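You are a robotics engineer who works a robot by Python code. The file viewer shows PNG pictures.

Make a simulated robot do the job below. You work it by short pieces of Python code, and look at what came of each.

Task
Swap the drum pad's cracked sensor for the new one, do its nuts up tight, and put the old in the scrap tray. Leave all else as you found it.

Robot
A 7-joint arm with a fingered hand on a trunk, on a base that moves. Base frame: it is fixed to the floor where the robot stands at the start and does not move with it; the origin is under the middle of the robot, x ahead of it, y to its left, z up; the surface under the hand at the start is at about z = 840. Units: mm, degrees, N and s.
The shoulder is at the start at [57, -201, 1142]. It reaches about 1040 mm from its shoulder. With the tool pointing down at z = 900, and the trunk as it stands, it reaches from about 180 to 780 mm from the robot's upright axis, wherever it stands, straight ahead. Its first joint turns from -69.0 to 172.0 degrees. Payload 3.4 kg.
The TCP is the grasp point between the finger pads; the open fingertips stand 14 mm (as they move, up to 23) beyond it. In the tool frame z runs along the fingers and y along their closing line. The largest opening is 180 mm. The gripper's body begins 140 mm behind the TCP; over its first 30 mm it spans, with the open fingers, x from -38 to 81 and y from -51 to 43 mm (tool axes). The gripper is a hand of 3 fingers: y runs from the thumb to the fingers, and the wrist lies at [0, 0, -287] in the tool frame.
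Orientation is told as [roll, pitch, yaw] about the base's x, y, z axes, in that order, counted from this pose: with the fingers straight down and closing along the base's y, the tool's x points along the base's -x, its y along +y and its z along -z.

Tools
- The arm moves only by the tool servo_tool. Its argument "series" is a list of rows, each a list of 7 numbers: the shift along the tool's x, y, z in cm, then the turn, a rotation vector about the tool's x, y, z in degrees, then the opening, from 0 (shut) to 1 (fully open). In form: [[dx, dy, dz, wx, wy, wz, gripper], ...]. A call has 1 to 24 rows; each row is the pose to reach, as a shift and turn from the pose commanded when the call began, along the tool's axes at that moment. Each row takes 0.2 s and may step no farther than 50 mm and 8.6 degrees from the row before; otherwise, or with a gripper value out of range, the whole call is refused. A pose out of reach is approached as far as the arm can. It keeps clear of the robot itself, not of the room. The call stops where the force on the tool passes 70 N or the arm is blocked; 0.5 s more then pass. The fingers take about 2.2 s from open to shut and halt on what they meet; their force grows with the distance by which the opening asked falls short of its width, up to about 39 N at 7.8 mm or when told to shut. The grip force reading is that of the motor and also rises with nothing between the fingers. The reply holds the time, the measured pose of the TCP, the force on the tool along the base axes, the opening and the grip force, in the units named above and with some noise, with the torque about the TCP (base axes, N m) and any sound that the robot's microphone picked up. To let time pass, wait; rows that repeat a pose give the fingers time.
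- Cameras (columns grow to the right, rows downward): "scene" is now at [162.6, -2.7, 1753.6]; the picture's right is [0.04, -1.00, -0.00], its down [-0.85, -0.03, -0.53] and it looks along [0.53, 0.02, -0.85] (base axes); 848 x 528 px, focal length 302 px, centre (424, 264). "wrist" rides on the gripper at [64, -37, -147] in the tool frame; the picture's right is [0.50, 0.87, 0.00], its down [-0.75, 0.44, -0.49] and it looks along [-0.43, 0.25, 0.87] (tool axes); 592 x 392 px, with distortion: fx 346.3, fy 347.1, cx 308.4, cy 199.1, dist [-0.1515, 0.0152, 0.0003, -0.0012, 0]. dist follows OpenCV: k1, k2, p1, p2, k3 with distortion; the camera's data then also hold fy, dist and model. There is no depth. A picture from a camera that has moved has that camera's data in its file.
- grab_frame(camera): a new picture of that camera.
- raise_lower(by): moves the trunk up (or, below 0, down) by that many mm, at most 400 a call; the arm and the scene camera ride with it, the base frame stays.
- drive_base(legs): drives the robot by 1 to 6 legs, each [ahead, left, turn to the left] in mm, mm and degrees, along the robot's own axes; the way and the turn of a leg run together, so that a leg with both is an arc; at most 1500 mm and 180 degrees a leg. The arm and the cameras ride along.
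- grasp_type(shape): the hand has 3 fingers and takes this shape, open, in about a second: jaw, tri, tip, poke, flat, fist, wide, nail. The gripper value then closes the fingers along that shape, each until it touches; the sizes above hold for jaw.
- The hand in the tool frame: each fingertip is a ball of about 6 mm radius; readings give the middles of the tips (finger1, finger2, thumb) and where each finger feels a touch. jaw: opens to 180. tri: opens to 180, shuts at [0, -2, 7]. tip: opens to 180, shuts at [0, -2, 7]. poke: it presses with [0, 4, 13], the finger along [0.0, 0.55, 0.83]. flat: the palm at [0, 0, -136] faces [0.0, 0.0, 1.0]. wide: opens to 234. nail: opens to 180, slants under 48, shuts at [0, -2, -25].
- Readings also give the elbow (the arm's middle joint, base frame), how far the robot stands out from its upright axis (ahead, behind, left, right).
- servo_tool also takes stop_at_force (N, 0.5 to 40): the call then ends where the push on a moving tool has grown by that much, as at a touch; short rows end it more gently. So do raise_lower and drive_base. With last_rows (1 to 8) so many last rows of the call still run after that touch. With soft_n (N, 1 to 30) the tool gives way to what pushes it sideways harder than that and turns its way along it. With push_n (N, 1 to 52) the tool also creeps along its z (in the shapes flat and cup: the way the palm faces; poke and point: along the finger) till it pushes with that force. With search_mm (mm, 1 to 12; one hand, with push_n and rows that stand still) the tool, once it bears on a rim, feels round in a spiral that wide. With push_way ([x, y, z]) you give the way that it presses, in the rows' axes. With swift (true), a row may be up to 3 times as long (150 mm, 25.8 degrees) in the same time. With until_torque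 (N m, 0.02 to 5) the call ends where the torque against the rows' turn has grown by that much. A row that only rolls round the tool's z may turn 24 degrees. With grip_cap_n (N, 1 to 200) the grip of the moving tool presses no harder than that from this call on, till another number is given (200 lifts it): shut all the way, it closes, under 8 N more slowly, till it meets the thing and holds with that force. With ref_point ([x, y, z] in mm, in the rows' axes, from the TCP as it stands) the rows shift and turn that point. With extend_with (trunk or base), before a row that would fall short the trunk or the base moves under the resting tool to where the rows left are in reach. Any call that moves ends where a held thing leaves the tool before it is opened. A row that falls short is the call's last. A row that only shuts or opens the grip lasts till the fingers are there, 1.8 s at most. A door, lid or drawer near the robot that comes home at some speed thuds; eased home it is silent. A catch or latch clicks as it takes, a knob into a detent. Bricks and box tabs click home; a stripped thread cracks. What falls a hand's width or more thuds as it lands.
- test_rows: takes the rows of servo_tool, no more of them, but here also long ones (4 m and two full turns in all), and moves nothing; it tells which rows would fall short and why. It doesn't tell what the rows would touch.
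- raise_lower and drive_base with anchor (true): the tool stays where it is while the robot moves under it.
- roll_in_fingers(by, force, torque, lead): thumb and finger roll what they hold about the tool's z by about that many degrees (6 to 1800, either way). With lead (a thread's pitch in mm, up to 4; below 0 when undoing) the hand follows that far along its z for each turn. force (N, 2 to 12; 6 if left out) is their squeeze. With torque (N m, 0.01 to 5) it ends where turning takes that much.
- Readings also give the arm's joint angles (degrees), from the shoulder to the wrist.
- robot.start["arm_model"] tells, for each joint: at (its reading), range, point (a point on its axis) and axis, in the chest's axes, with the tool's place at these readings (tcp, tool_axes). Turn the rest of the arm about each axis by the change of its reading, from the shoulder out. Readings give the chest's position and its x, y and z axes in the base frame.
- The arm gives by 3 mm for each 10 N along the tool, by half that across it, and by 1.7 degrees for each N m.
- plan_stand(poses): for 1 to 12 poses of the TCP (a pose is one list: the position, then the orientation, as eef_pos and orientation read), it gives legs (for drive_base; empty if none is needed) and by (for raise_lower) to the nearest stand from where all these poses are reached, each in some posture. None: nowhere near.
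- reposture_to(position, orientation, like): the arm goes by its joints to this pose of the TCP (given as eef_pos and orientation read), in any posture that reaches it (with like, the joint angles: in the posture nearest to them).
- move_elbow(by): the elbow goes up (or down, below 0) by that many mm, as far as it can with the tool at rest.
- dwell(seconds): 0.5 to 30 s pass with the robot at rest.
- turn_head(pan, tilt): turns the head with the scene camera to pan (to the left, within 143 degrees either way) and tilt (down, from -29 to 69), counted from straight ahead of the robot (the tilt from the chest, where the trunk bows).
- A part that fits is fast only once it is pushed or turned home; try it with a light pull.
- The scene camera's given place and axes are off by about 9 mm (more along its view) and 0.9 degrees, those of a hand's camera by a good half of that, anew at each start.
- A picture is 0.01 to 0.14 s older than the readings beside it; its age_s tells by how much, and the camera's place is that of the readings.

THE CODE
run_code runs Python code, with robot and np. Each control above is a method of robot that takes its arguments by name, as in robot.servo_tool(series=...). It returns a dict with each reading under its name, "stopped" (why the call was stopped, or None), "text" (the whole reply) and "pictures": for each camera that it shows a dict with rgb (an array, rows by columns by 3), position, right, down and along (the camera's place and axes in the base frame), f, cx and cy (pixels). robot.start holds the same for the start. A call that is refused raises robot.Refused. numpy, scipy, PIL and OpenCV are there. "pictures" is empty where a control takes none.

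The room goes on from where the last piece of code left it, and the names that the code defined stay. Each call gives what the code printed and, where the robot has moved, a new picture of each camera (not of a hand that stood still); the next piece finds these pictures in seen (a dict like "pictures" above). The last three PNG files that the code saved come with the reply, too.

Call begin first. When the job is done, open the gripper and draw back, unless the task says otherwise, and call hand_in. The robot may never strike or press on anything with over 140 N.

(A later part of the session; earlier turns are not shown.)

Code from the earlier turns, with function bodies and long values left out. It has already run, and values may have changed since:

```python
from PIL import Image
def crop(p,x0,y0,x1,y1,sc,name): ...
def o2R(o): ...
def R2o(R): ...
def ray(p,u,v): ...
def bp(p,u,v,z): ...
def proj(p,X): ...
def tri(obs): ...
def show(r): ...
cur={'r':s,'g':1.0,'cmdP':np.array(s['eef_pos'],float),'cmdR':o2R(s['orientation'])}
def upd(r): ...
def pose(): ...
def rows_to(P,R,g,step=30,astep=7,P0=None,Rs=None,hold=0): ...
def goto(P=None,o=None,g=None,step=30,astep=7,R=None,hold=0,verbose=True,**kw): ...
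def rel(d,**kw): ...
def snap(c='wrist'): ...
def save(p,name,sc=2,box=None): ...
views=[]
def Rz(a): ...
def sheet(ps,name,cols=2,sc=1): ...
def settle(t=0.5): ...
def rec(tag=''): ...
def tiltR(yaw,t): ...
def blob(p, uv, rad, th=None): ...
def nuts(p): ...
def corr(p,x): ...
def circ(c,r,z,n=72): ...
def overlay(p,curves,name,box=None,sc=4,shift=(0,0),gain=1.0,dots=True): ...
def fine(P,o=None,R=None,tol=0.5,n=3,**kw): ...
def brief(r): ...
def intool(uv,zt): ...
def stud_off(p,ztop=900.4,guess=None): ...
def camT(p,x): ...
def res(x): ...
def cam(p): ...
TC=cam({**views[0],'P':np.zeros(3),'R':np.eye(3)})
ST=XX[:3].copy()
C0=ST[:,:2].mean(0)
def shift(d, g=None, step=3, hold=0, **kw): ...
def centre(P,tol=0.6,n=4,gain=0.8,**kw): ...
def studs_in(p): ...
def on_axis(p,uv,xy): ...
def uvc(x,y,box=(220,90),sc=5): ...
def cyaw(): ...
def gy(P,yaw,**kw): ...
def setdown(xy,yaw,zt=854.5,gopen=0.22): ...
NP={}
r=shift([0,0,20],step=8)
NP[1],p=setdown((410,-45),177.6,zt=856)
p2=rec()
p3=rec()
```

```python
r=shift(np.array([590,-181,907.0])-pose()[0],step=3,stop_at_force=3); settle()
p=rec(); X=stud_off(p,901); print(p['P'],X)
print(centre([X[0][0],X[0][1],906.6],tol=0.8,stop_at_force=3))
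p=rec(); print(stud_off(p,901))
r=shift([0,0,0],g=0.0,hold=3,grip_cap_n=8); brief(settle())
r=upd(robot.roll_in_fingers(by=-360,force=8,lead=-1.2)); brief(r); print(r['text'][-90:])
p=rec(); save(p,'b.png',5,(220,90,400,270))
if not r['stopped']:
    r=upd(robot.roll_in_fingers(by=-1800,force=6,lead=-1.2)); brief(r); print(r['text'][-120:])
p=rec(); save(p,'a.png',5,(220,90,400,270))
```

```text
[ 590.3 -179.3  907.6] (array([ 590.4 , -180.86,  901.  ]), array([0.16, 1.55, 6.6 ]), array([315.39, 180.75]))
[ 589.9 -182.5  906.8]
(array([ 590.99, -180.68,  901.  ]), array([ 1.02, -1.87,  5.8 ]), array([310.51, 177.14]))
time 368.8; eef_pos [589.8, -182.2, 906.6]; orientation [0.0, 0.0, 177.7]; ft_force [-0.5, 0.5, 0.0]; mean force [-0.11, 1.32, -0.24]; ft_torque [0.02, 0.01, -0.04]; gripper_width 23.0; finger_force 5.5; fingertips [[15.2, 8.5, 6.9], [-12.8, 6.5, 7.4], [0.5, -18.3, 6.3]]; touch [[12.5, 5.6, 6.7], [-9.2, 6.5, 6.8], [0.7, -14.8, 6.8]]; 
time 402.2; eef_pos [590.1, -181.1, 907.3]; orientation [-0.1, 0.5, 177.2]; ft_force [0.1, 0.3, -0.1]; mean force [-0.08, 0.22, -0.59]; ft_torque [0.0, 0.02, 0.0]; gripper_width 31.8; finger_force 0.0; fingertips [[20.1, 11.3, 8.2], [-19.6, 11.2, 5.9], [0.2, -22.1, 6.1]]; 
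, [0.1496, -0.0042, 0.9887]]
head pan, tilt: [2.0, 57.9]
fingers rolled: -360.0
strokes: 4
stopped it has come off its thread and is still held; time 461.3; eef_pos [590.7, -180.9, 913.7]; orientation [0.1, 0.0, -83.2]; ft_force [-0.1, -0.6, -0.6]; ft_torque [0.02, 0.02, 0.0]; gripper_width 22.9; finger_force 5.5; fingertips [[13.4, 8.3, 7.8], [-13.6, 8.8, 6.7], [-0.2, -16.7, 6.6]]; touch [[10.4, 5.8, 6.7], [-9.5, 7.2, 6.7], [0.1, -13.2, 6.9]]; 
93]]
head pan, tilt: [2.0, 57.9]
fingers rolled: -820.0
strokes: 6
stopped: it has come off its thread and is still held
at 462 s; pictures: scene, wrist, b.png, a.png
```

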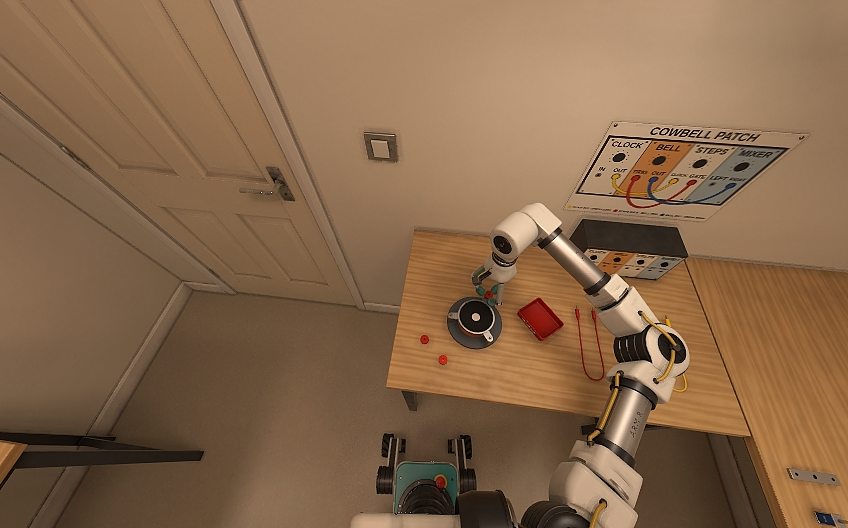

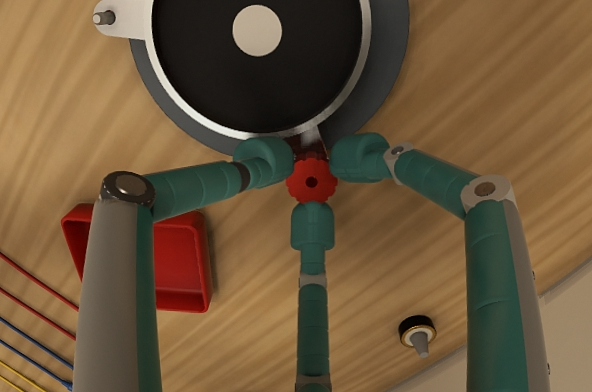

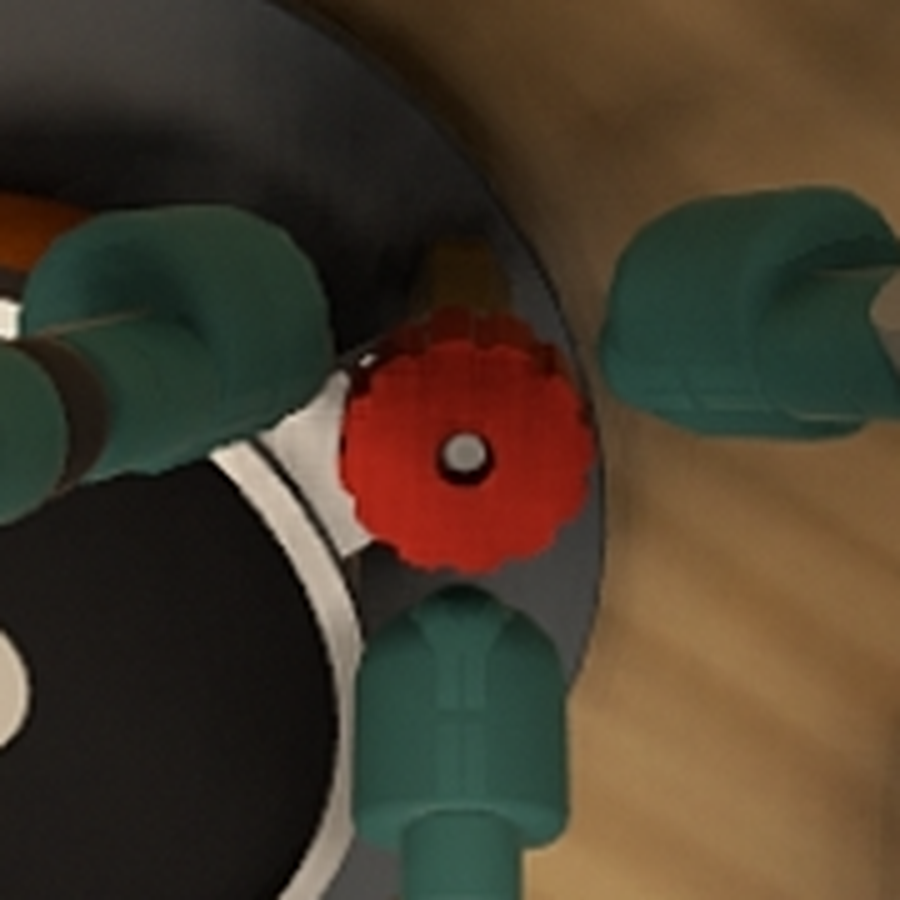

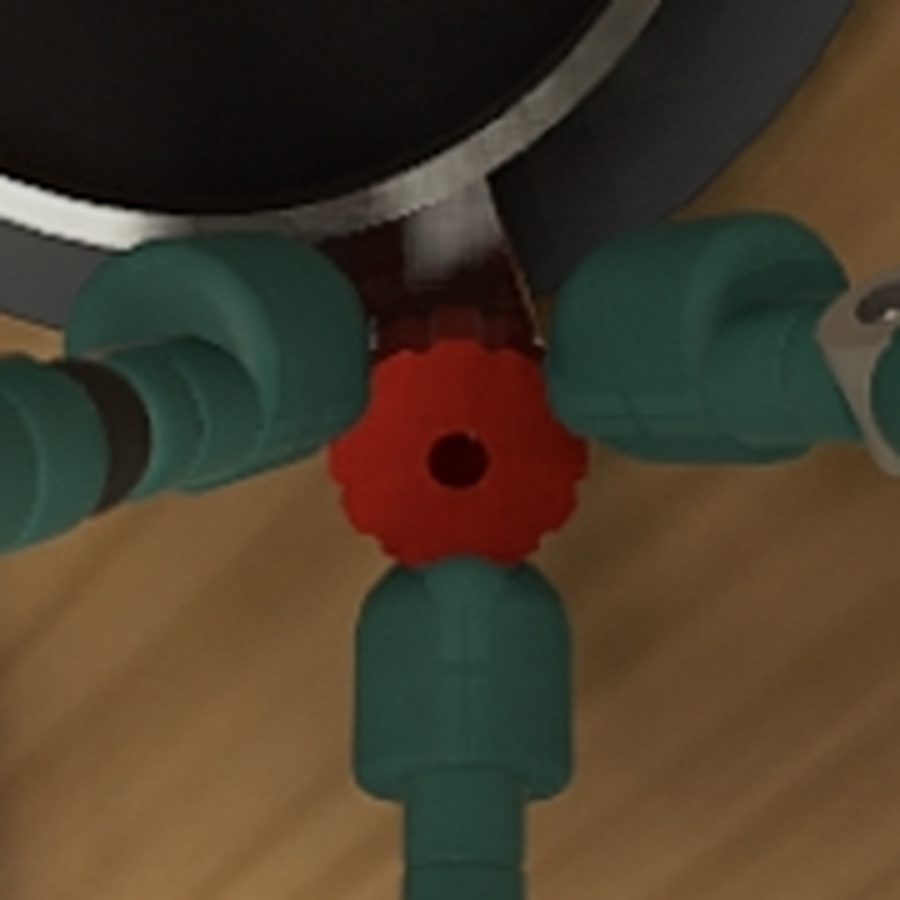

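```python
cur['g']=0.0
r=shift([0,0,12],step=2,stop_at_force=4,grip_cap_n=6); brief(r)
r=shift([0,0,25],step=8); settle()
NP[2],p=setdown((388,-125),177.6,zt=856)
p2=rec()
gy([388,-125,950],177.6)
gy([C0[0],C0[1],950],117.6)
goto(g=0.75,hold=3,verbose=False)
gy([C0[0],C0[1],925],117.6)
p3=rec('hoop0'); print(studs_in(p3)); sheet([p,p2],'a.png')
overlay(p3,[circ(C0,55.2,892),circ(C0,51,892),ST],'b.png',(150,20,480,300),4)
```

```text
time 463.4; eef_pos [591.0, -179.8, 928.0]; orientation [0.1, 0.0, -83.2]; ft_force [0.0, -0.5, -0.3]; ft_torque [-0.01, -0.01, 0.01]; gripper_width 22.9; finger_force 5.2; fingertips [[15.3, 7.8, 6.9], [-13.9, 9.0, 6.9], [-0.2, -16.7, 6.6]]; touch [[11.3, 6.5, 6.7], [-10.4, 5.9, 6.9], [-0.2, -13.6, 6.1]]; 
STOP stopped in row 11: the force on the tool changed by as much as was asked; the commanded pose now lies on the row's line, as far along as the tool got
stopped stopped in row 11: the force on the tool changed by as much as was asked; the commanded pose now lies on the row's line, as far along as the tool got; time 474.0; eef_pos [385.2, -125.9, 857.1]; orientation [-0.1, 0.4, 177.4]; ft_force [0.5, -0.2, 1.3]; ft_torque [-0.01, -0.02, -0.02]; gripper_width 22.5; finger_force 5.8; fingertips [[13.8, 8.0, 7.6], [-13.8, 7.8, 7.7], [-0.2, -16.7, 6.6]]; touch [[9.7, 6.0, 6.6], [-10.7, 5.5, 6.6], [-0.5, -13.3, 7.0]]; 
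[(0, array([532.3, -65.8, 901. ])), (1, array([ 461.7, -175.6,  901. ])), (2, array([ 592.6, -181. ,  901. ]))]
at 487 s; pictures: scene, wrist, a.png, b.png
```

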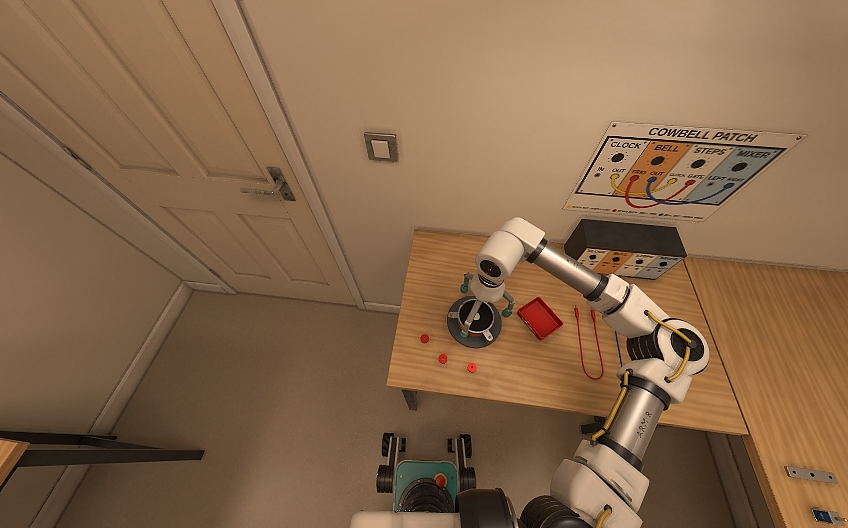

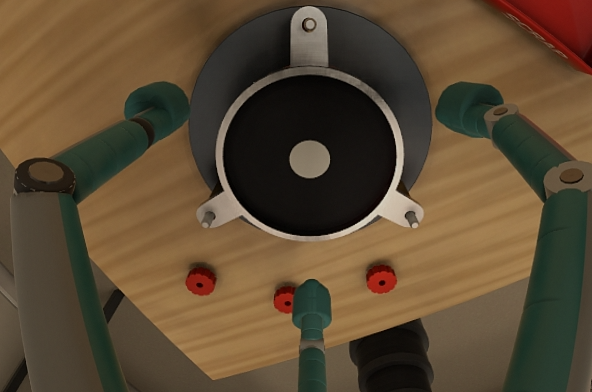

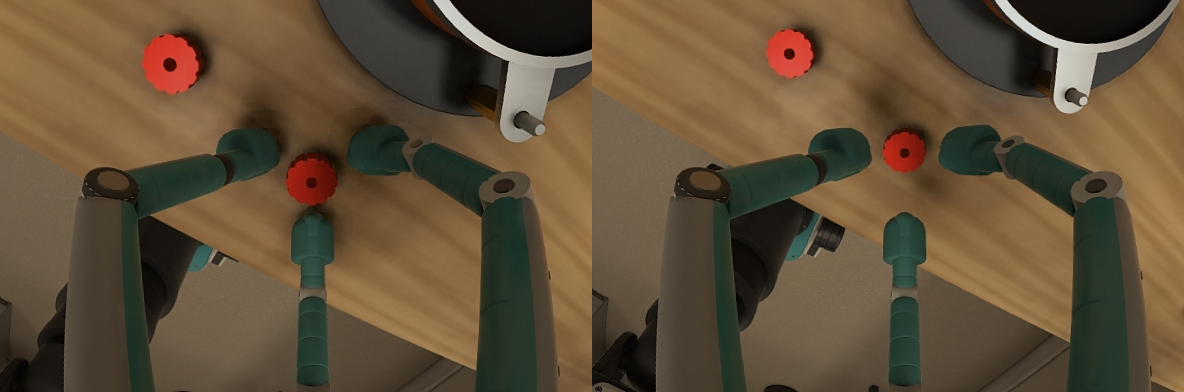

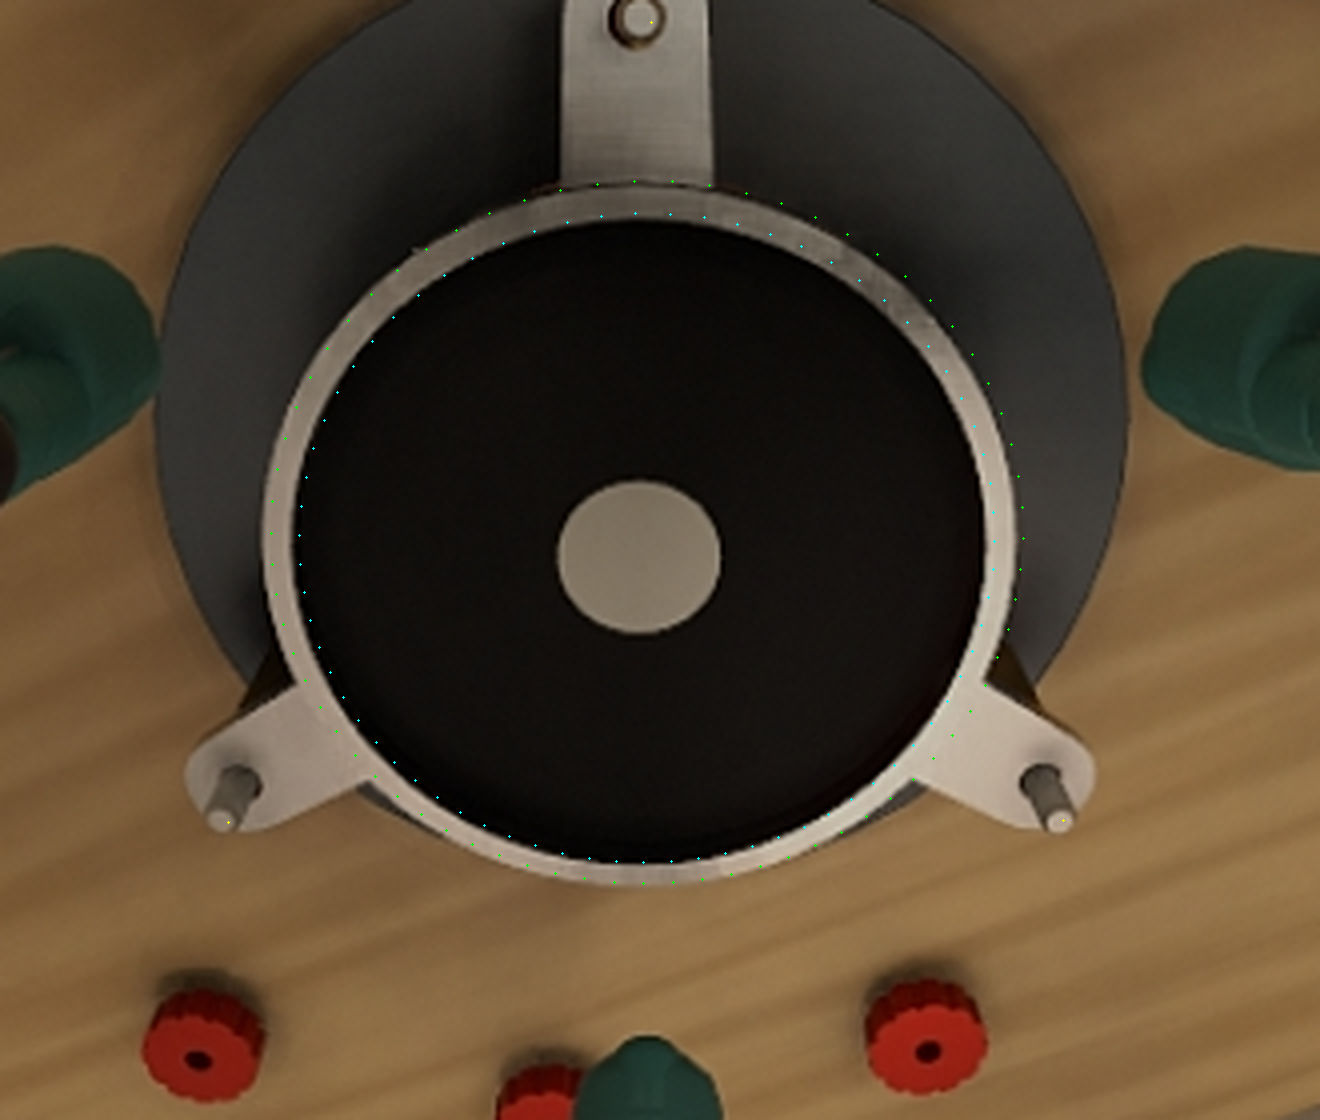

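```python
r=shift(np.array([528.7,-141.0,894.5])-pose()[0],step=4,stop_at_force=3); settle()
print(centre([528.7,-141.0,894.5],tol=1.0,stop_at_force=3))
p=rec('hoop1'); print(studs_in(p))
r=shift([0,0,0],g=0.0,hold=3,grip_cap_n=7); brief(r); brief(settle())
r=shift([0,0,0],g=0.0,hold=3,grip_cap_n=12); brief(settle())
pH=rec('hoop_grip'); print(studs_in(pH)); save(pH,'a.png',3,(130,20,500,330))
```

```text
[ 528.9 -140.1  894.7]
[(0, array([530.4, -63.9, 901. ])), (1, array([ 459.1, -174.8,  901. ])), (2, array([ 591.1, -180.4,  901. ]))]
time 493.9; eef_pos [528.9, -140.5, 893.7]; orientation [-0.2, 0.1, 117.8]; ft_force [-0.2, 0.1, -0.6]; mean force [0.03, -0.14, -0.07]; ft_torque [-0.03, 0.03, -0.05]; gripper_width 99.8; finger_force 6.8; fingertips [[50.7, 28.4, 7.0], [-51.3, 29.7, 7.2], [-0.5, -55.8, 7.2]]; touch [[46.3, 27.1, 6.7], [-46.6, 28.1, 6.4], [0.1, -51.6, 7.0]]; 
time 494.4; eef_pos [528.9, -140.5, 893.8]; orientation [-0.1, 0.1, 117.8]; ft_force [-0.1, 0.3, -0.6]; mean force [0.11, -0.1, -0.04]; ft_torque [-0.02, 0.02, 0.01]; gripper_width 100.0; finger_force 6.9; fingertips [[50.7, 28.4, 7.0], [-51.3, 29.7, 7.2], [-0.5, -55.8, 7.2]]; touch [[45.6, 27.8, 7.3], [-46.9, 27.1, 7.5], [-0.2, -52.6, 6.7]]; 
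time 495.8; eef_pos [529.0, -140.4, 893.8]; orientation [-0.2, 0.2, 117.7]; ft_force [1.1, -0.1, -0.6]; mean force [0.55, -0.28, -0.03]; ft_torque [-0.04, 0.03, -0.04]; gripper_width 99.2; finger_force 11.7; fingertips [[48.8, 29.0, 7.3], [-49.5, 29.5, 6.6], [0.5, -54.9, 7.2]]; touch [[46.0, 26.9, 7.1], [-47.8, 27.5, 7.0], [-0.3, -50.8, 7.3]]; 
[(0, array([530.5, -64.6, 901. ])), (1, array([ 459.4, -174.9,  901. ])), (2, array([ 591.1, -180.7,  901. ]))]
at 496 s; pictures: scene, wrist, a.png
```

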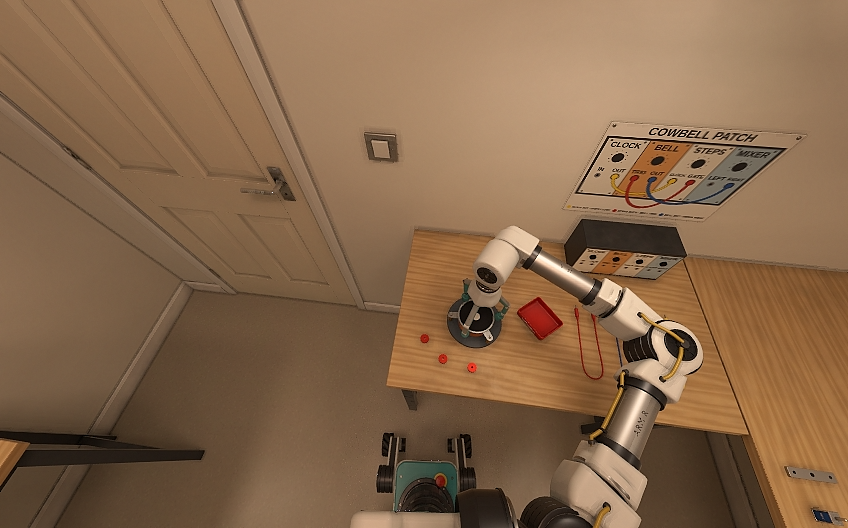

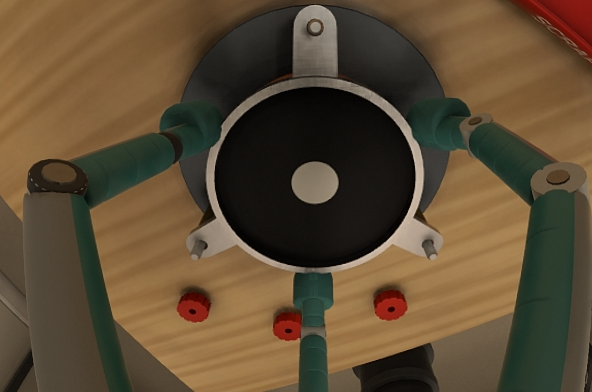

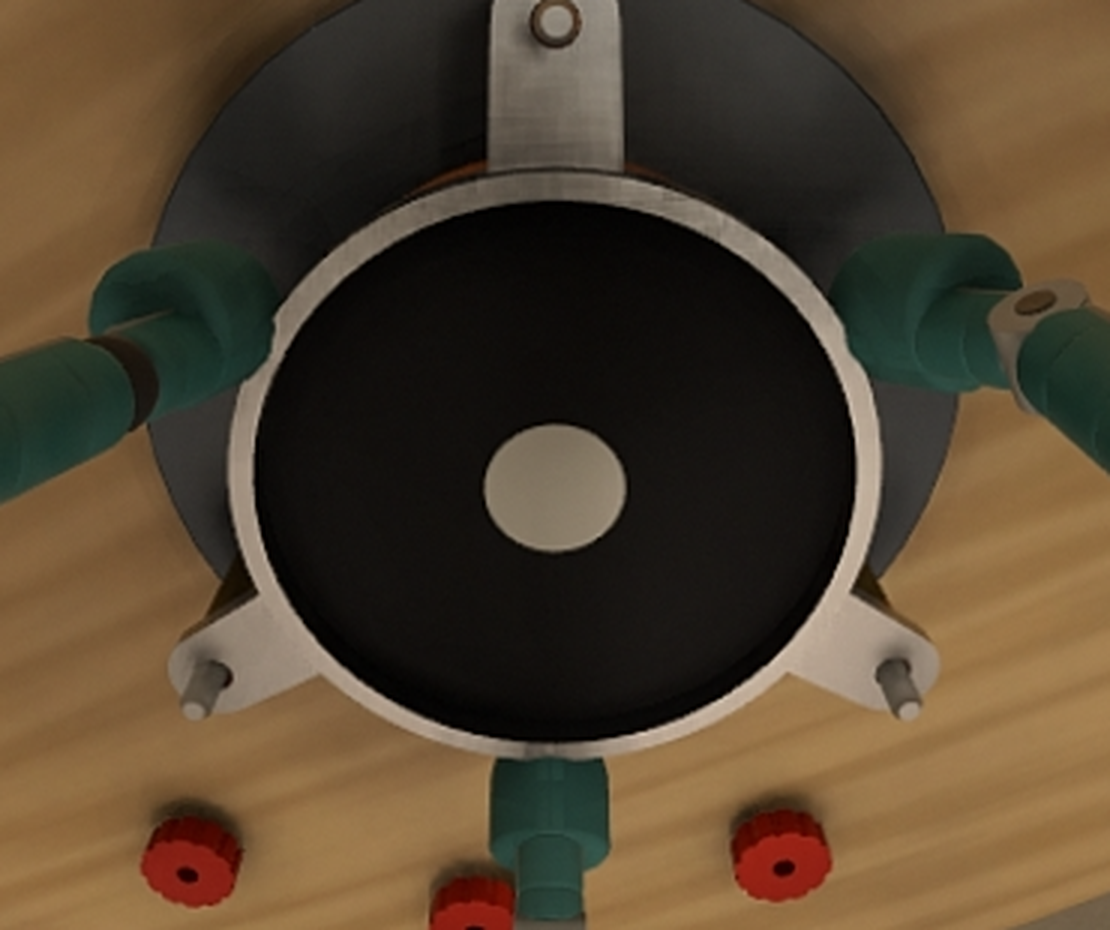

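```python
liftviews=[pH]
for d in (6,6,8,10):
    r=shift([0,0,d],step=1.5,stop_at_force=6); p=rec('lift'); liftviews.append(p); brief(cur['r'])
    if r['stopped']: break
sheet(liftviews[1:],'a.png',2,1.3)
```

```text
time 498.0; eef_pos [530.2, -141.8, 898.9]; orientation [-0.2, 0.2, 117.7]; ft_force [0.8, 0.5, -0.5]; mean force [0.73, 0.17, -0.87]; ft_torque [0.02, 0.01, -0.07]; gripper_width 99.2; finger_force 12.5; fingertips [[48.8, 29.0, 7.3], [-49.5, 29.5, 6.6], [0.5, -54.9, 7.2]]; touch [[45.2, 27.0, 7.1], [-47.2, 27.9, 7.3], [-0.9, -50.9, 6.2]]; 
time 499.7; eef_pos [529.6, -140.8, 906.6]; orientation [-0.2, 0.1, 117.7]; ft_force [0.6, 1.2, -1.2]; mean force [0.27, 0.51, -1.09]; ft_torque [-0.01, 0.0, -0.06]; gripper_width 99.1; finger_force 12.5; fingertips [[48.8, 29.0, 7.3], [-49.5, 29.5, 6.6], [0.5, -54.9, 7.2]]; touch [[46.4, 26.8, 7.6], [-47.4, 28.4, 6.7], [-0.9, -51.3, 7.3]]; 
time 501.8; eef_pos [528.4, -139.8, 914.3]; orientation [-0.2, 0.1, 117.8]; ft_force [-0.1, 0.1, -1.2]; mean force [0.23, 0.08, -0.71]; ft_torque [-0.02, -0.01, 0.02]; gripper_width 98.7; finger_force 11.6; fingertips [[48.8, 29.0, 7.3], [-49.5, 29.5, 6.6], [0.5, -54.9, 7.2]]; touch [[45.7, 28.3, 6.3], [-46.3, 28.7, 7.2], [0.0, -50.0, 6.7]]; 
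time 504.1; eef_pos [530.4, -140.1, 923.7]; orientation [-0.2, 0.2, 117.8]; ft_force [0.9, 0.7, -0.4]; mean force [-0.11, 0.42, -0.8]; ft_torque [-0.01, -0.02, -0.02]; gripper_width 98.7; finger_force 12.0; fingertips [[48.8, 29.0, 7.3], [-49.5, 29.5, 6.6], [0.5, -54.9, 7.2]]; touch [[46.1, 27.6, 6.8], [-46.8, 30.1, 7.5], [-0.2, -51.3, 7.4]];
at 504 s; pictures: scene, wrist, a.png
```

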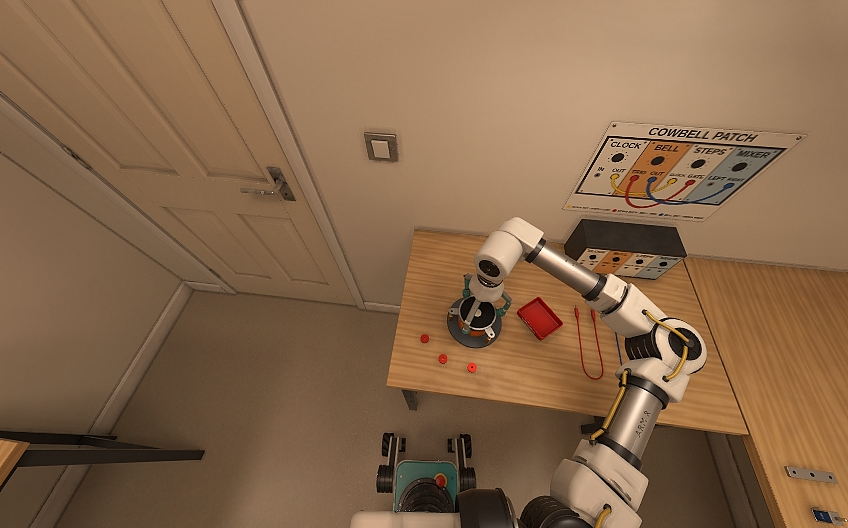

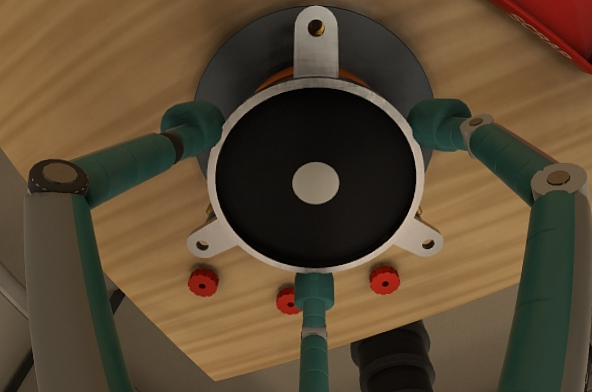

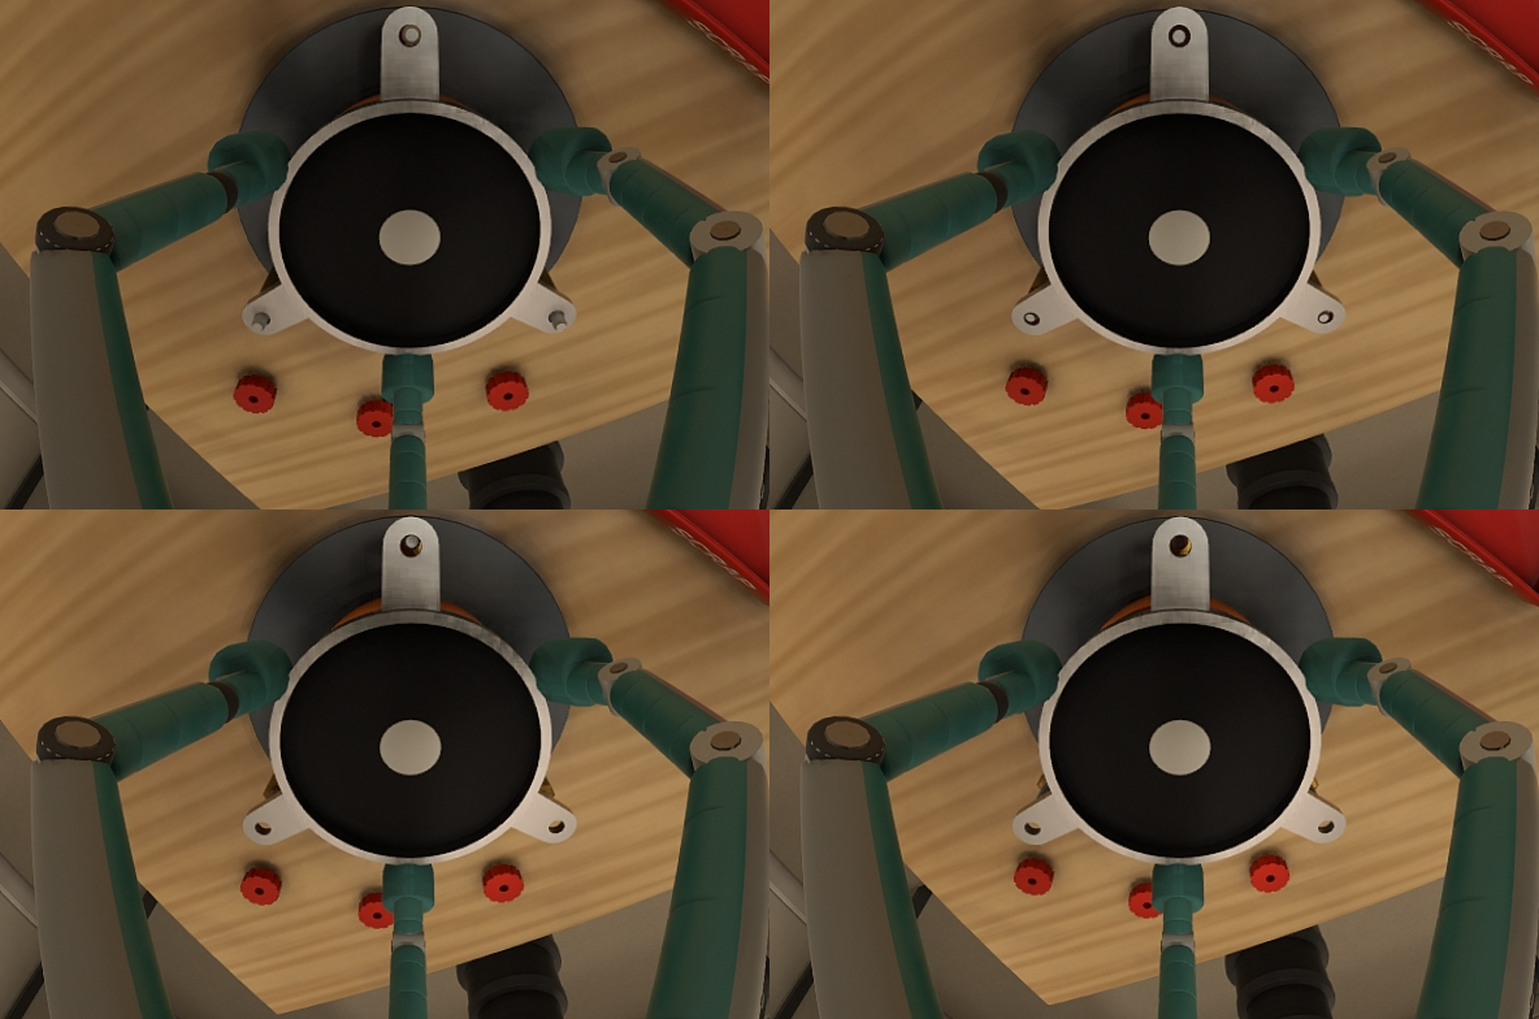

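```python
r=shift([0,0,30],step=10); settle()
gy([690,-40,955],117.6,step=20)
p0=rec('hoop_air')
gy([690,-40,868],117.6,step=15)
r=shift([0,0,-18],step=1.5,stop_at_force=2); brief(r); brief(settle())
pT=rec('hoop_table'); sheet([p0,pT],'a.png',2,1.3)
```

```text
STOP stopped in row 13: the force on the tool changed by as much as was asked; the commanded pose now lies on the row's line, as far along as the tool got
stopped stopped in row 13: the force on the tool changed by as much as was asked; the commanded pose now lies on the row's line, as far along as the tool got; time 514.8; eef_pos [687.9, -37.6, 853.6]; orientation [0.2, -0.2, 117.9]; ft_force [0.0, -0.9, 0.9]; ft_torque [-0.05, -0.03, 0.06]; gripper_width 99.5; finger_force 12.7; fingertips [[48.7, 29.9, 7.8], [-49.4, 31.0, 7.3], [0.3, -53.9, 7.4]]; touch [[46.5, 28.2, 7.4], [-47.2, 28.9, 7.2], [0.1, -51.3, 7.0]]; 
time 515.3; eef_pos [687.8, -37.6, 853.7]; orientation [0.2, -0.2, 117.9]; ft_force [0.5, -0.4, 0.1]; mean force [0.12, -0.15, 0.73]; ft_torque [-0.13, 0.01, 0.0]; gripper_width 99.5; finger_force 12.5; fingertips [[48.7, 29.9, 7.8], [-49.4, 31.0, 7.3], [0.3, -53.9, 7.4]]; touch [[47.0, 27.8, 7.2], [-47.3, 29.1, 6.9], [-0.2, -50.7, 7.5]];
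at 516 s; pictures: scene, wrist, a.png
```

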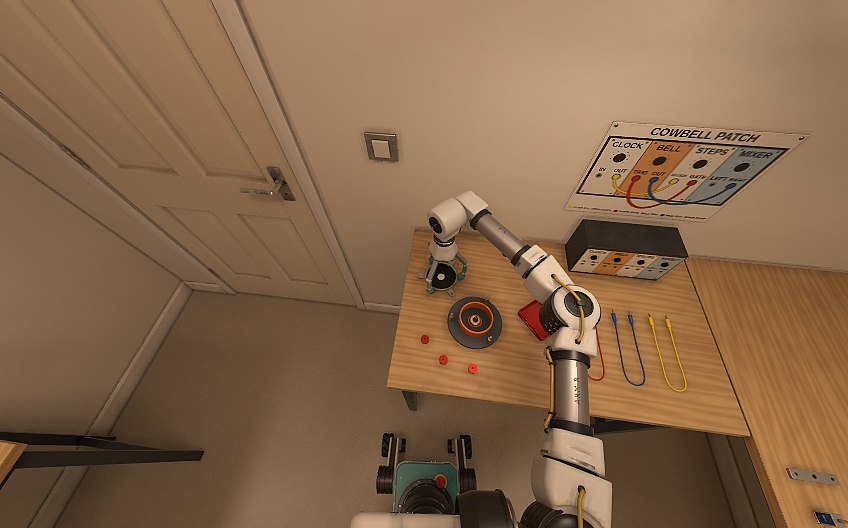

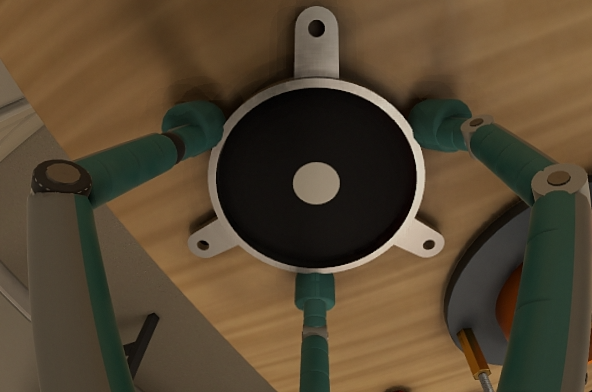

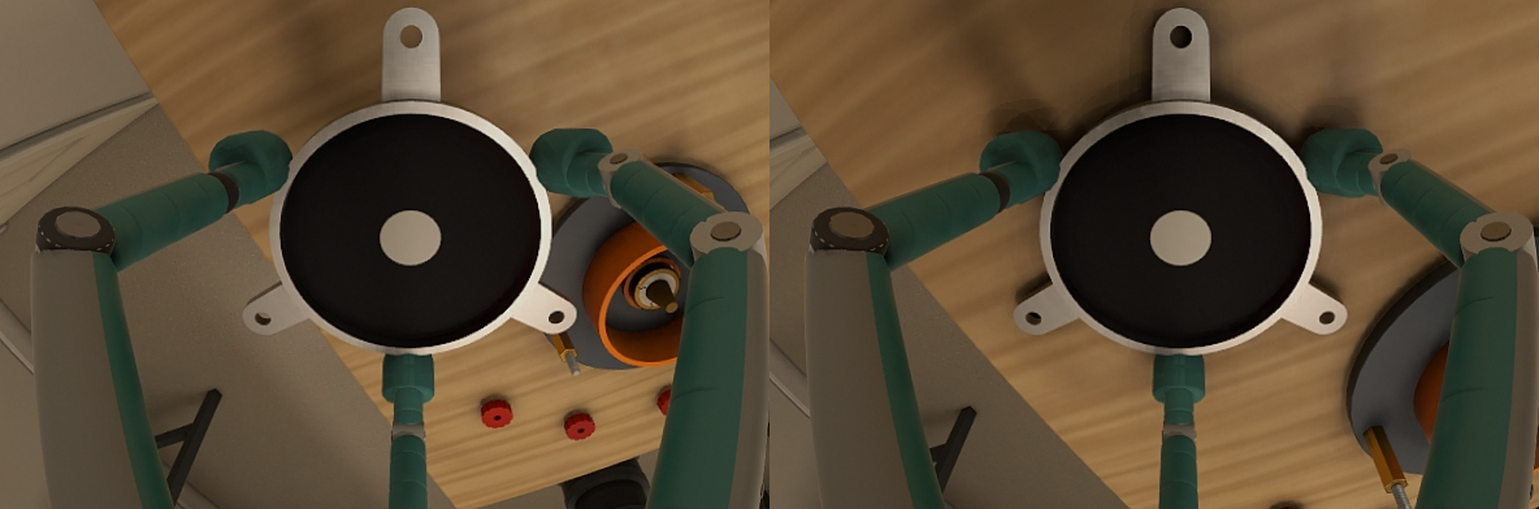

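```python
r=shift([0,0,0],g=0.68,hold=3); brief(settle())
pT2=rec('hoop_free'); HP=pose()[0]
r=shift([0,0,50],step=8); settle(); pT3=rec('hoop_free2')
gy([688,-38,960],117.6)
gy([C0[0],C0[1],960],117.6)
goto(g=0.6,verbose=False)
gy([C0[0],C0[1],935],117.6)
p=rec('in1'); save(p,'a.png',6,(220,60,400,240)); sheet([pT2,pT3],'b.png',2,1.3)
```

```text
time 518.0; eef_pos [687.9, -37.6, 853.5]; orientation [0.2, -0.3, 117.9]; ft_force [0.5, -0.6, 0.4]; mean force [-0.3, 0.33, 0.22]; ft_torque [0.01, -0.01, 0.04]; gripper_width 123.3; finger_force 0.1; fingertips [[60.6, 35.7, 7.4], [-59.2, 33.9, 7.5], [-0.5, -68.1, 7.3]];
at 528 s; pictures: scene, wrist, a.png, b.png
```

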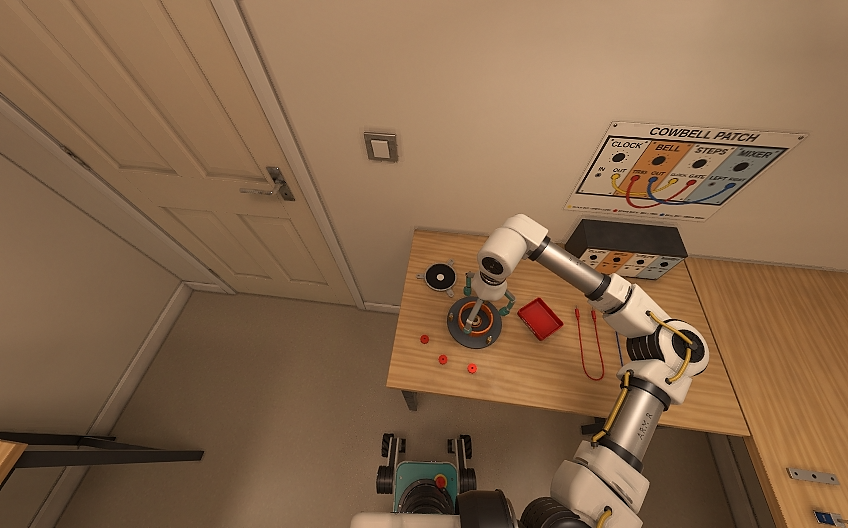

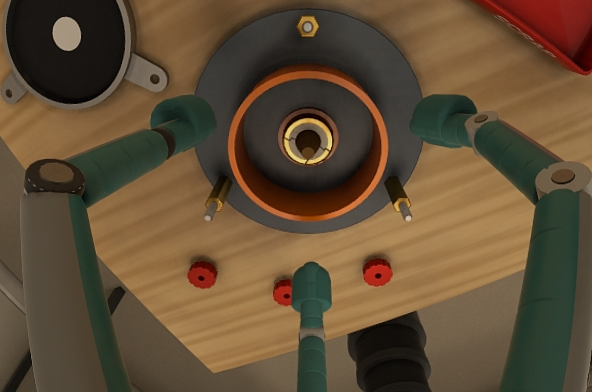

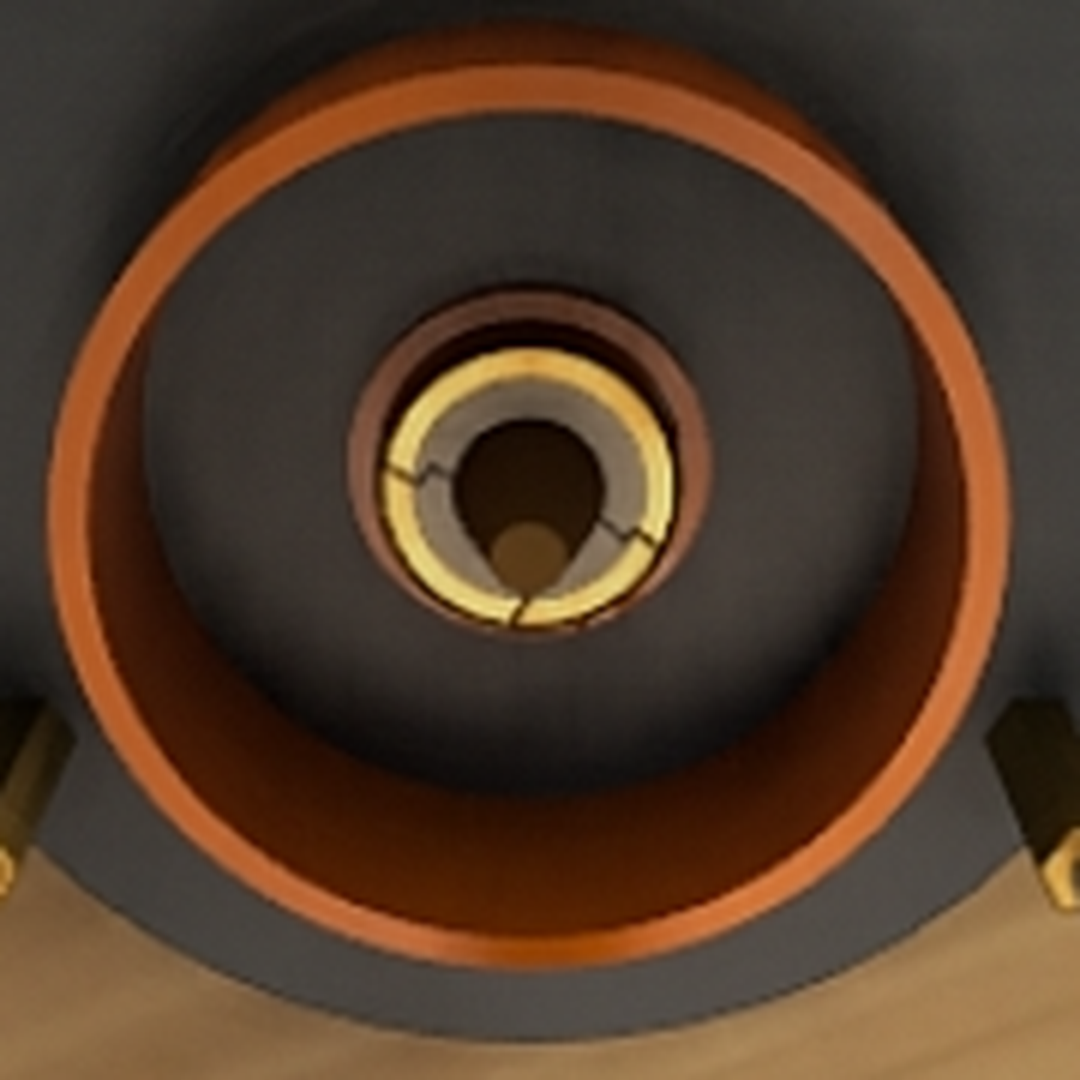

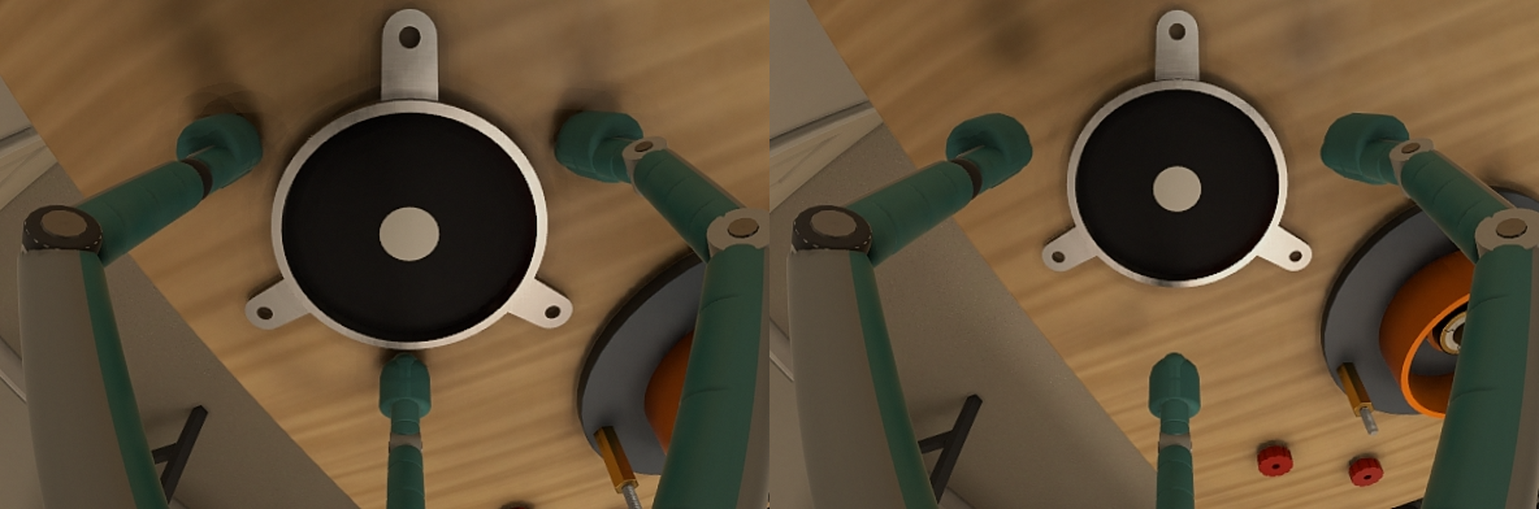

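```python
iv=[views[-1]]
gy([C0[0]-22,C0[1]+35,930],117.6); iv.append(rec('in2'))
gy([C0[0]+20,C0[1]-30,930],117.6); iv.append(rec('in3'))
gy([C0[0],C0[1],925],237.6); iv.append(rec('in4'))
cv=[circ(C0,52,882),circ(C0,21.5,853),circ(C0,17,862),circ(C0,4,883,16),circ(C0,47.5,848)]
ims=[]
for p in iv:
    u=proj(cam(p),[*C0,865]).astype(int)
    overlay(p,cv,'t.png',(u[0]-60,max(0,u[1]-60),u[0]+60,max(0,u[1]-60)+120),6,gain=1.4); ims.append(np.array(Image.open('t.png')))
Image.fromarray(np.vstack([np.hstack(ims[:2]),np.hstack(ims[2:])])).save('a.png')
import os; os.remove('t.png')
```

```text
at 537 s; pictures: scene, wrist, a.png
```

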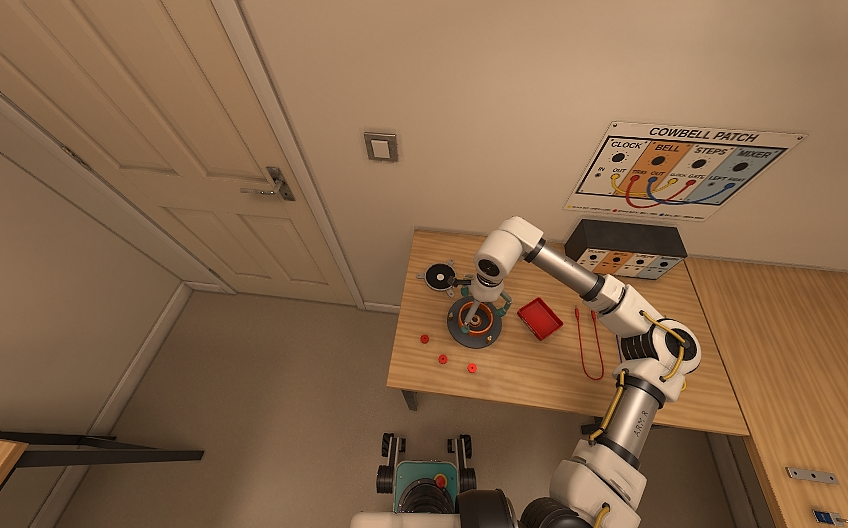

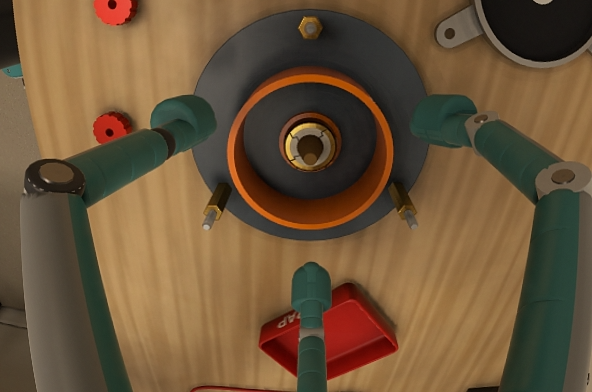

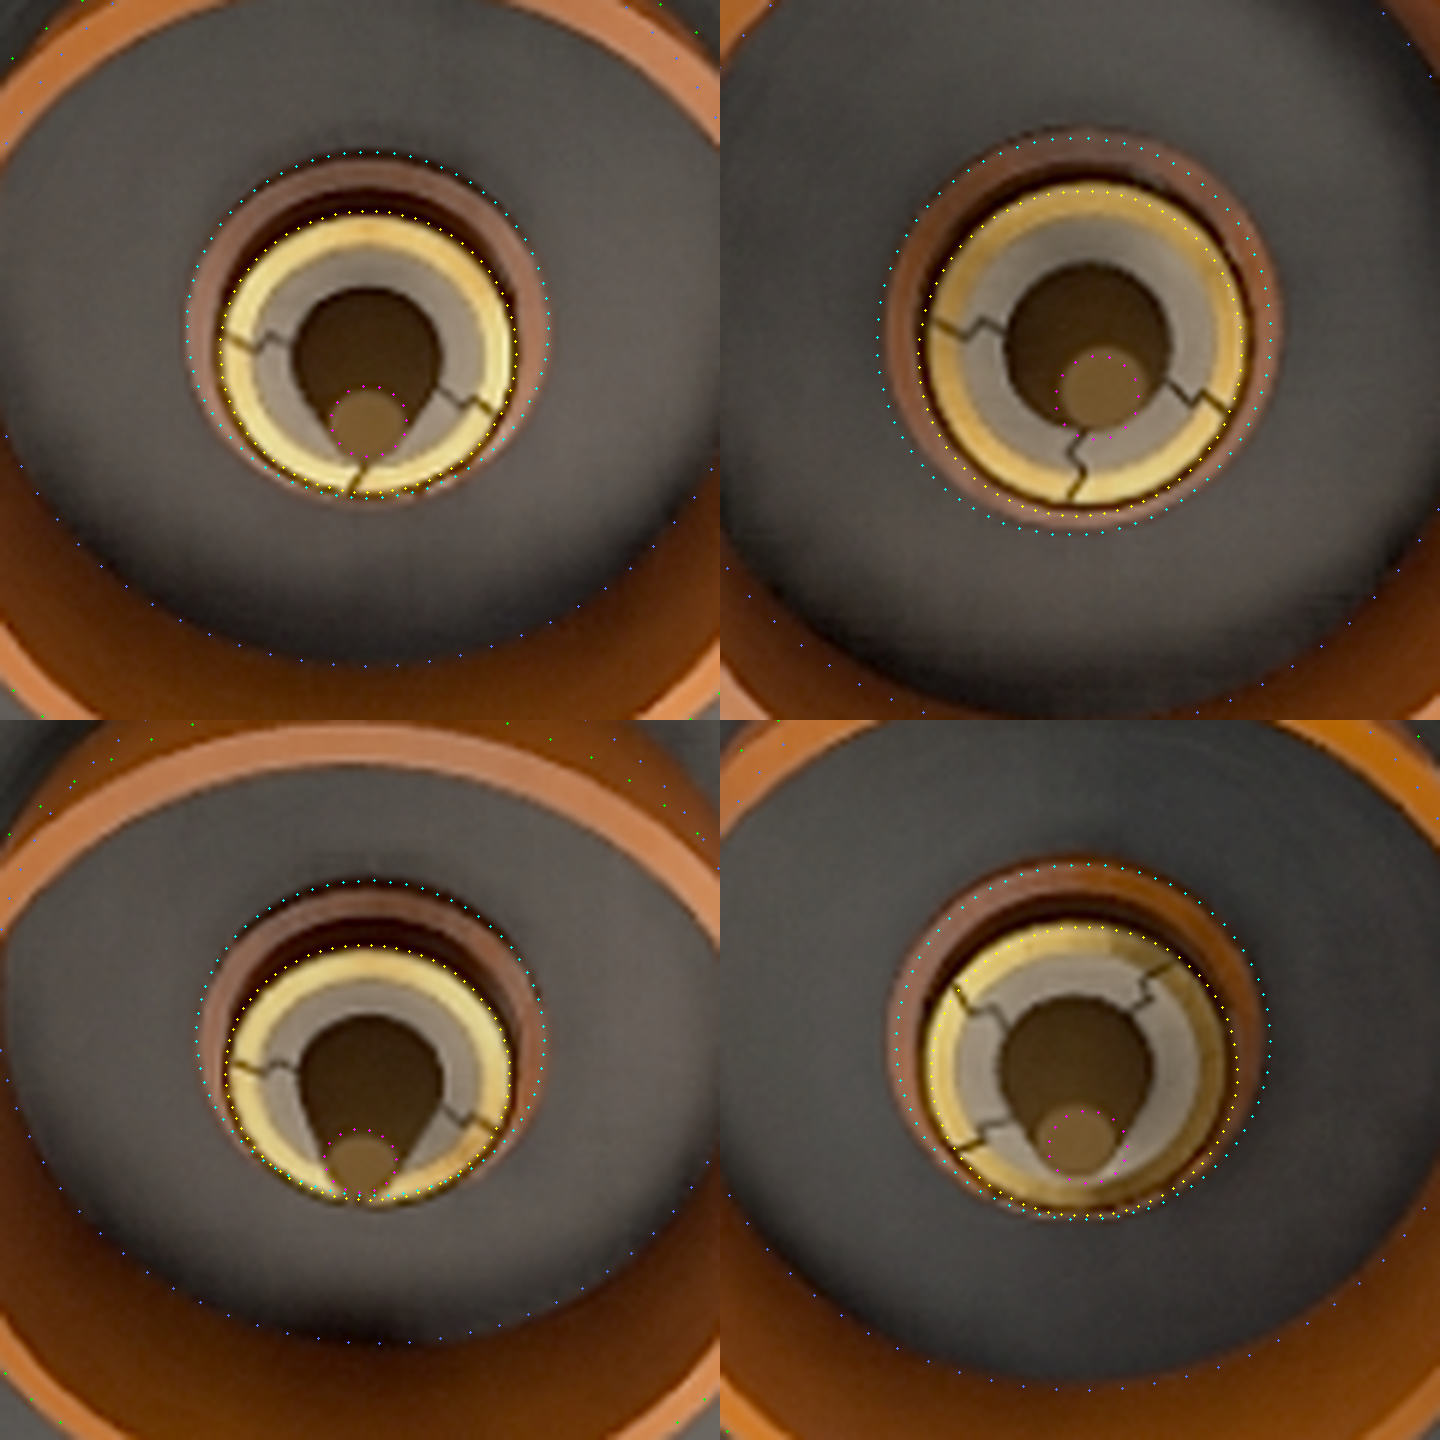

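```python
pt=[v for v in views if v['tag']=='tips'][0]
def fplane(uv,az):
    o,d=ray(TC,*uv); e=np.array([np.cos(np.radians(az)),np.sin(np.radians(az)),0]); n=np.array([-e[1],e[0],0])
    X=o+d*(-(o@n)/(d@n)); return X@e,X[2]
for uv in [(345,155),(375,158),(402,162),(445,180),(485,203)]: print(uv,np.round(fplane(uv,30),1))
for uv in [(283,158),(260,165),(240,175),(190,190),(130,203)]: print(uv,np.round(fplane(uv,-90),1))
cv=[]
for az in (30,-90,150):
    e=np.array([np.cos(np.radians(az)),np.sin(np.radians(az)),0])
    cv.append(np.array([e*r_+[0,0,-12] for r_ in np.arange(10,48,2)]+[e*47+[0,0,z] for z in np.arange(-40,10,2)]))
q={**pt,'P':np.zeros(3),'R':np.eye(3)}
overlay(q,cv,'a.png',(90,90,540,330),3)
```

```text
(345, 155) [19.9 15.7]
(375, 158) [33.4 -5.2]
(402, 162) [ 43.  -21.4]
(445, 180) [ 52.4 -48.7]
(485, 203) [ 57.6 -69.7]
(283, 158) [17.8 14.5]
(260, 165) [28.5 -7. ]
(240, 175) [ 35.4 -25.3]
(190, 190) [ 49.3 -52.1]
(130, 203) [ 61.8 -72.1]
at 537 s; pictures: a.png
```

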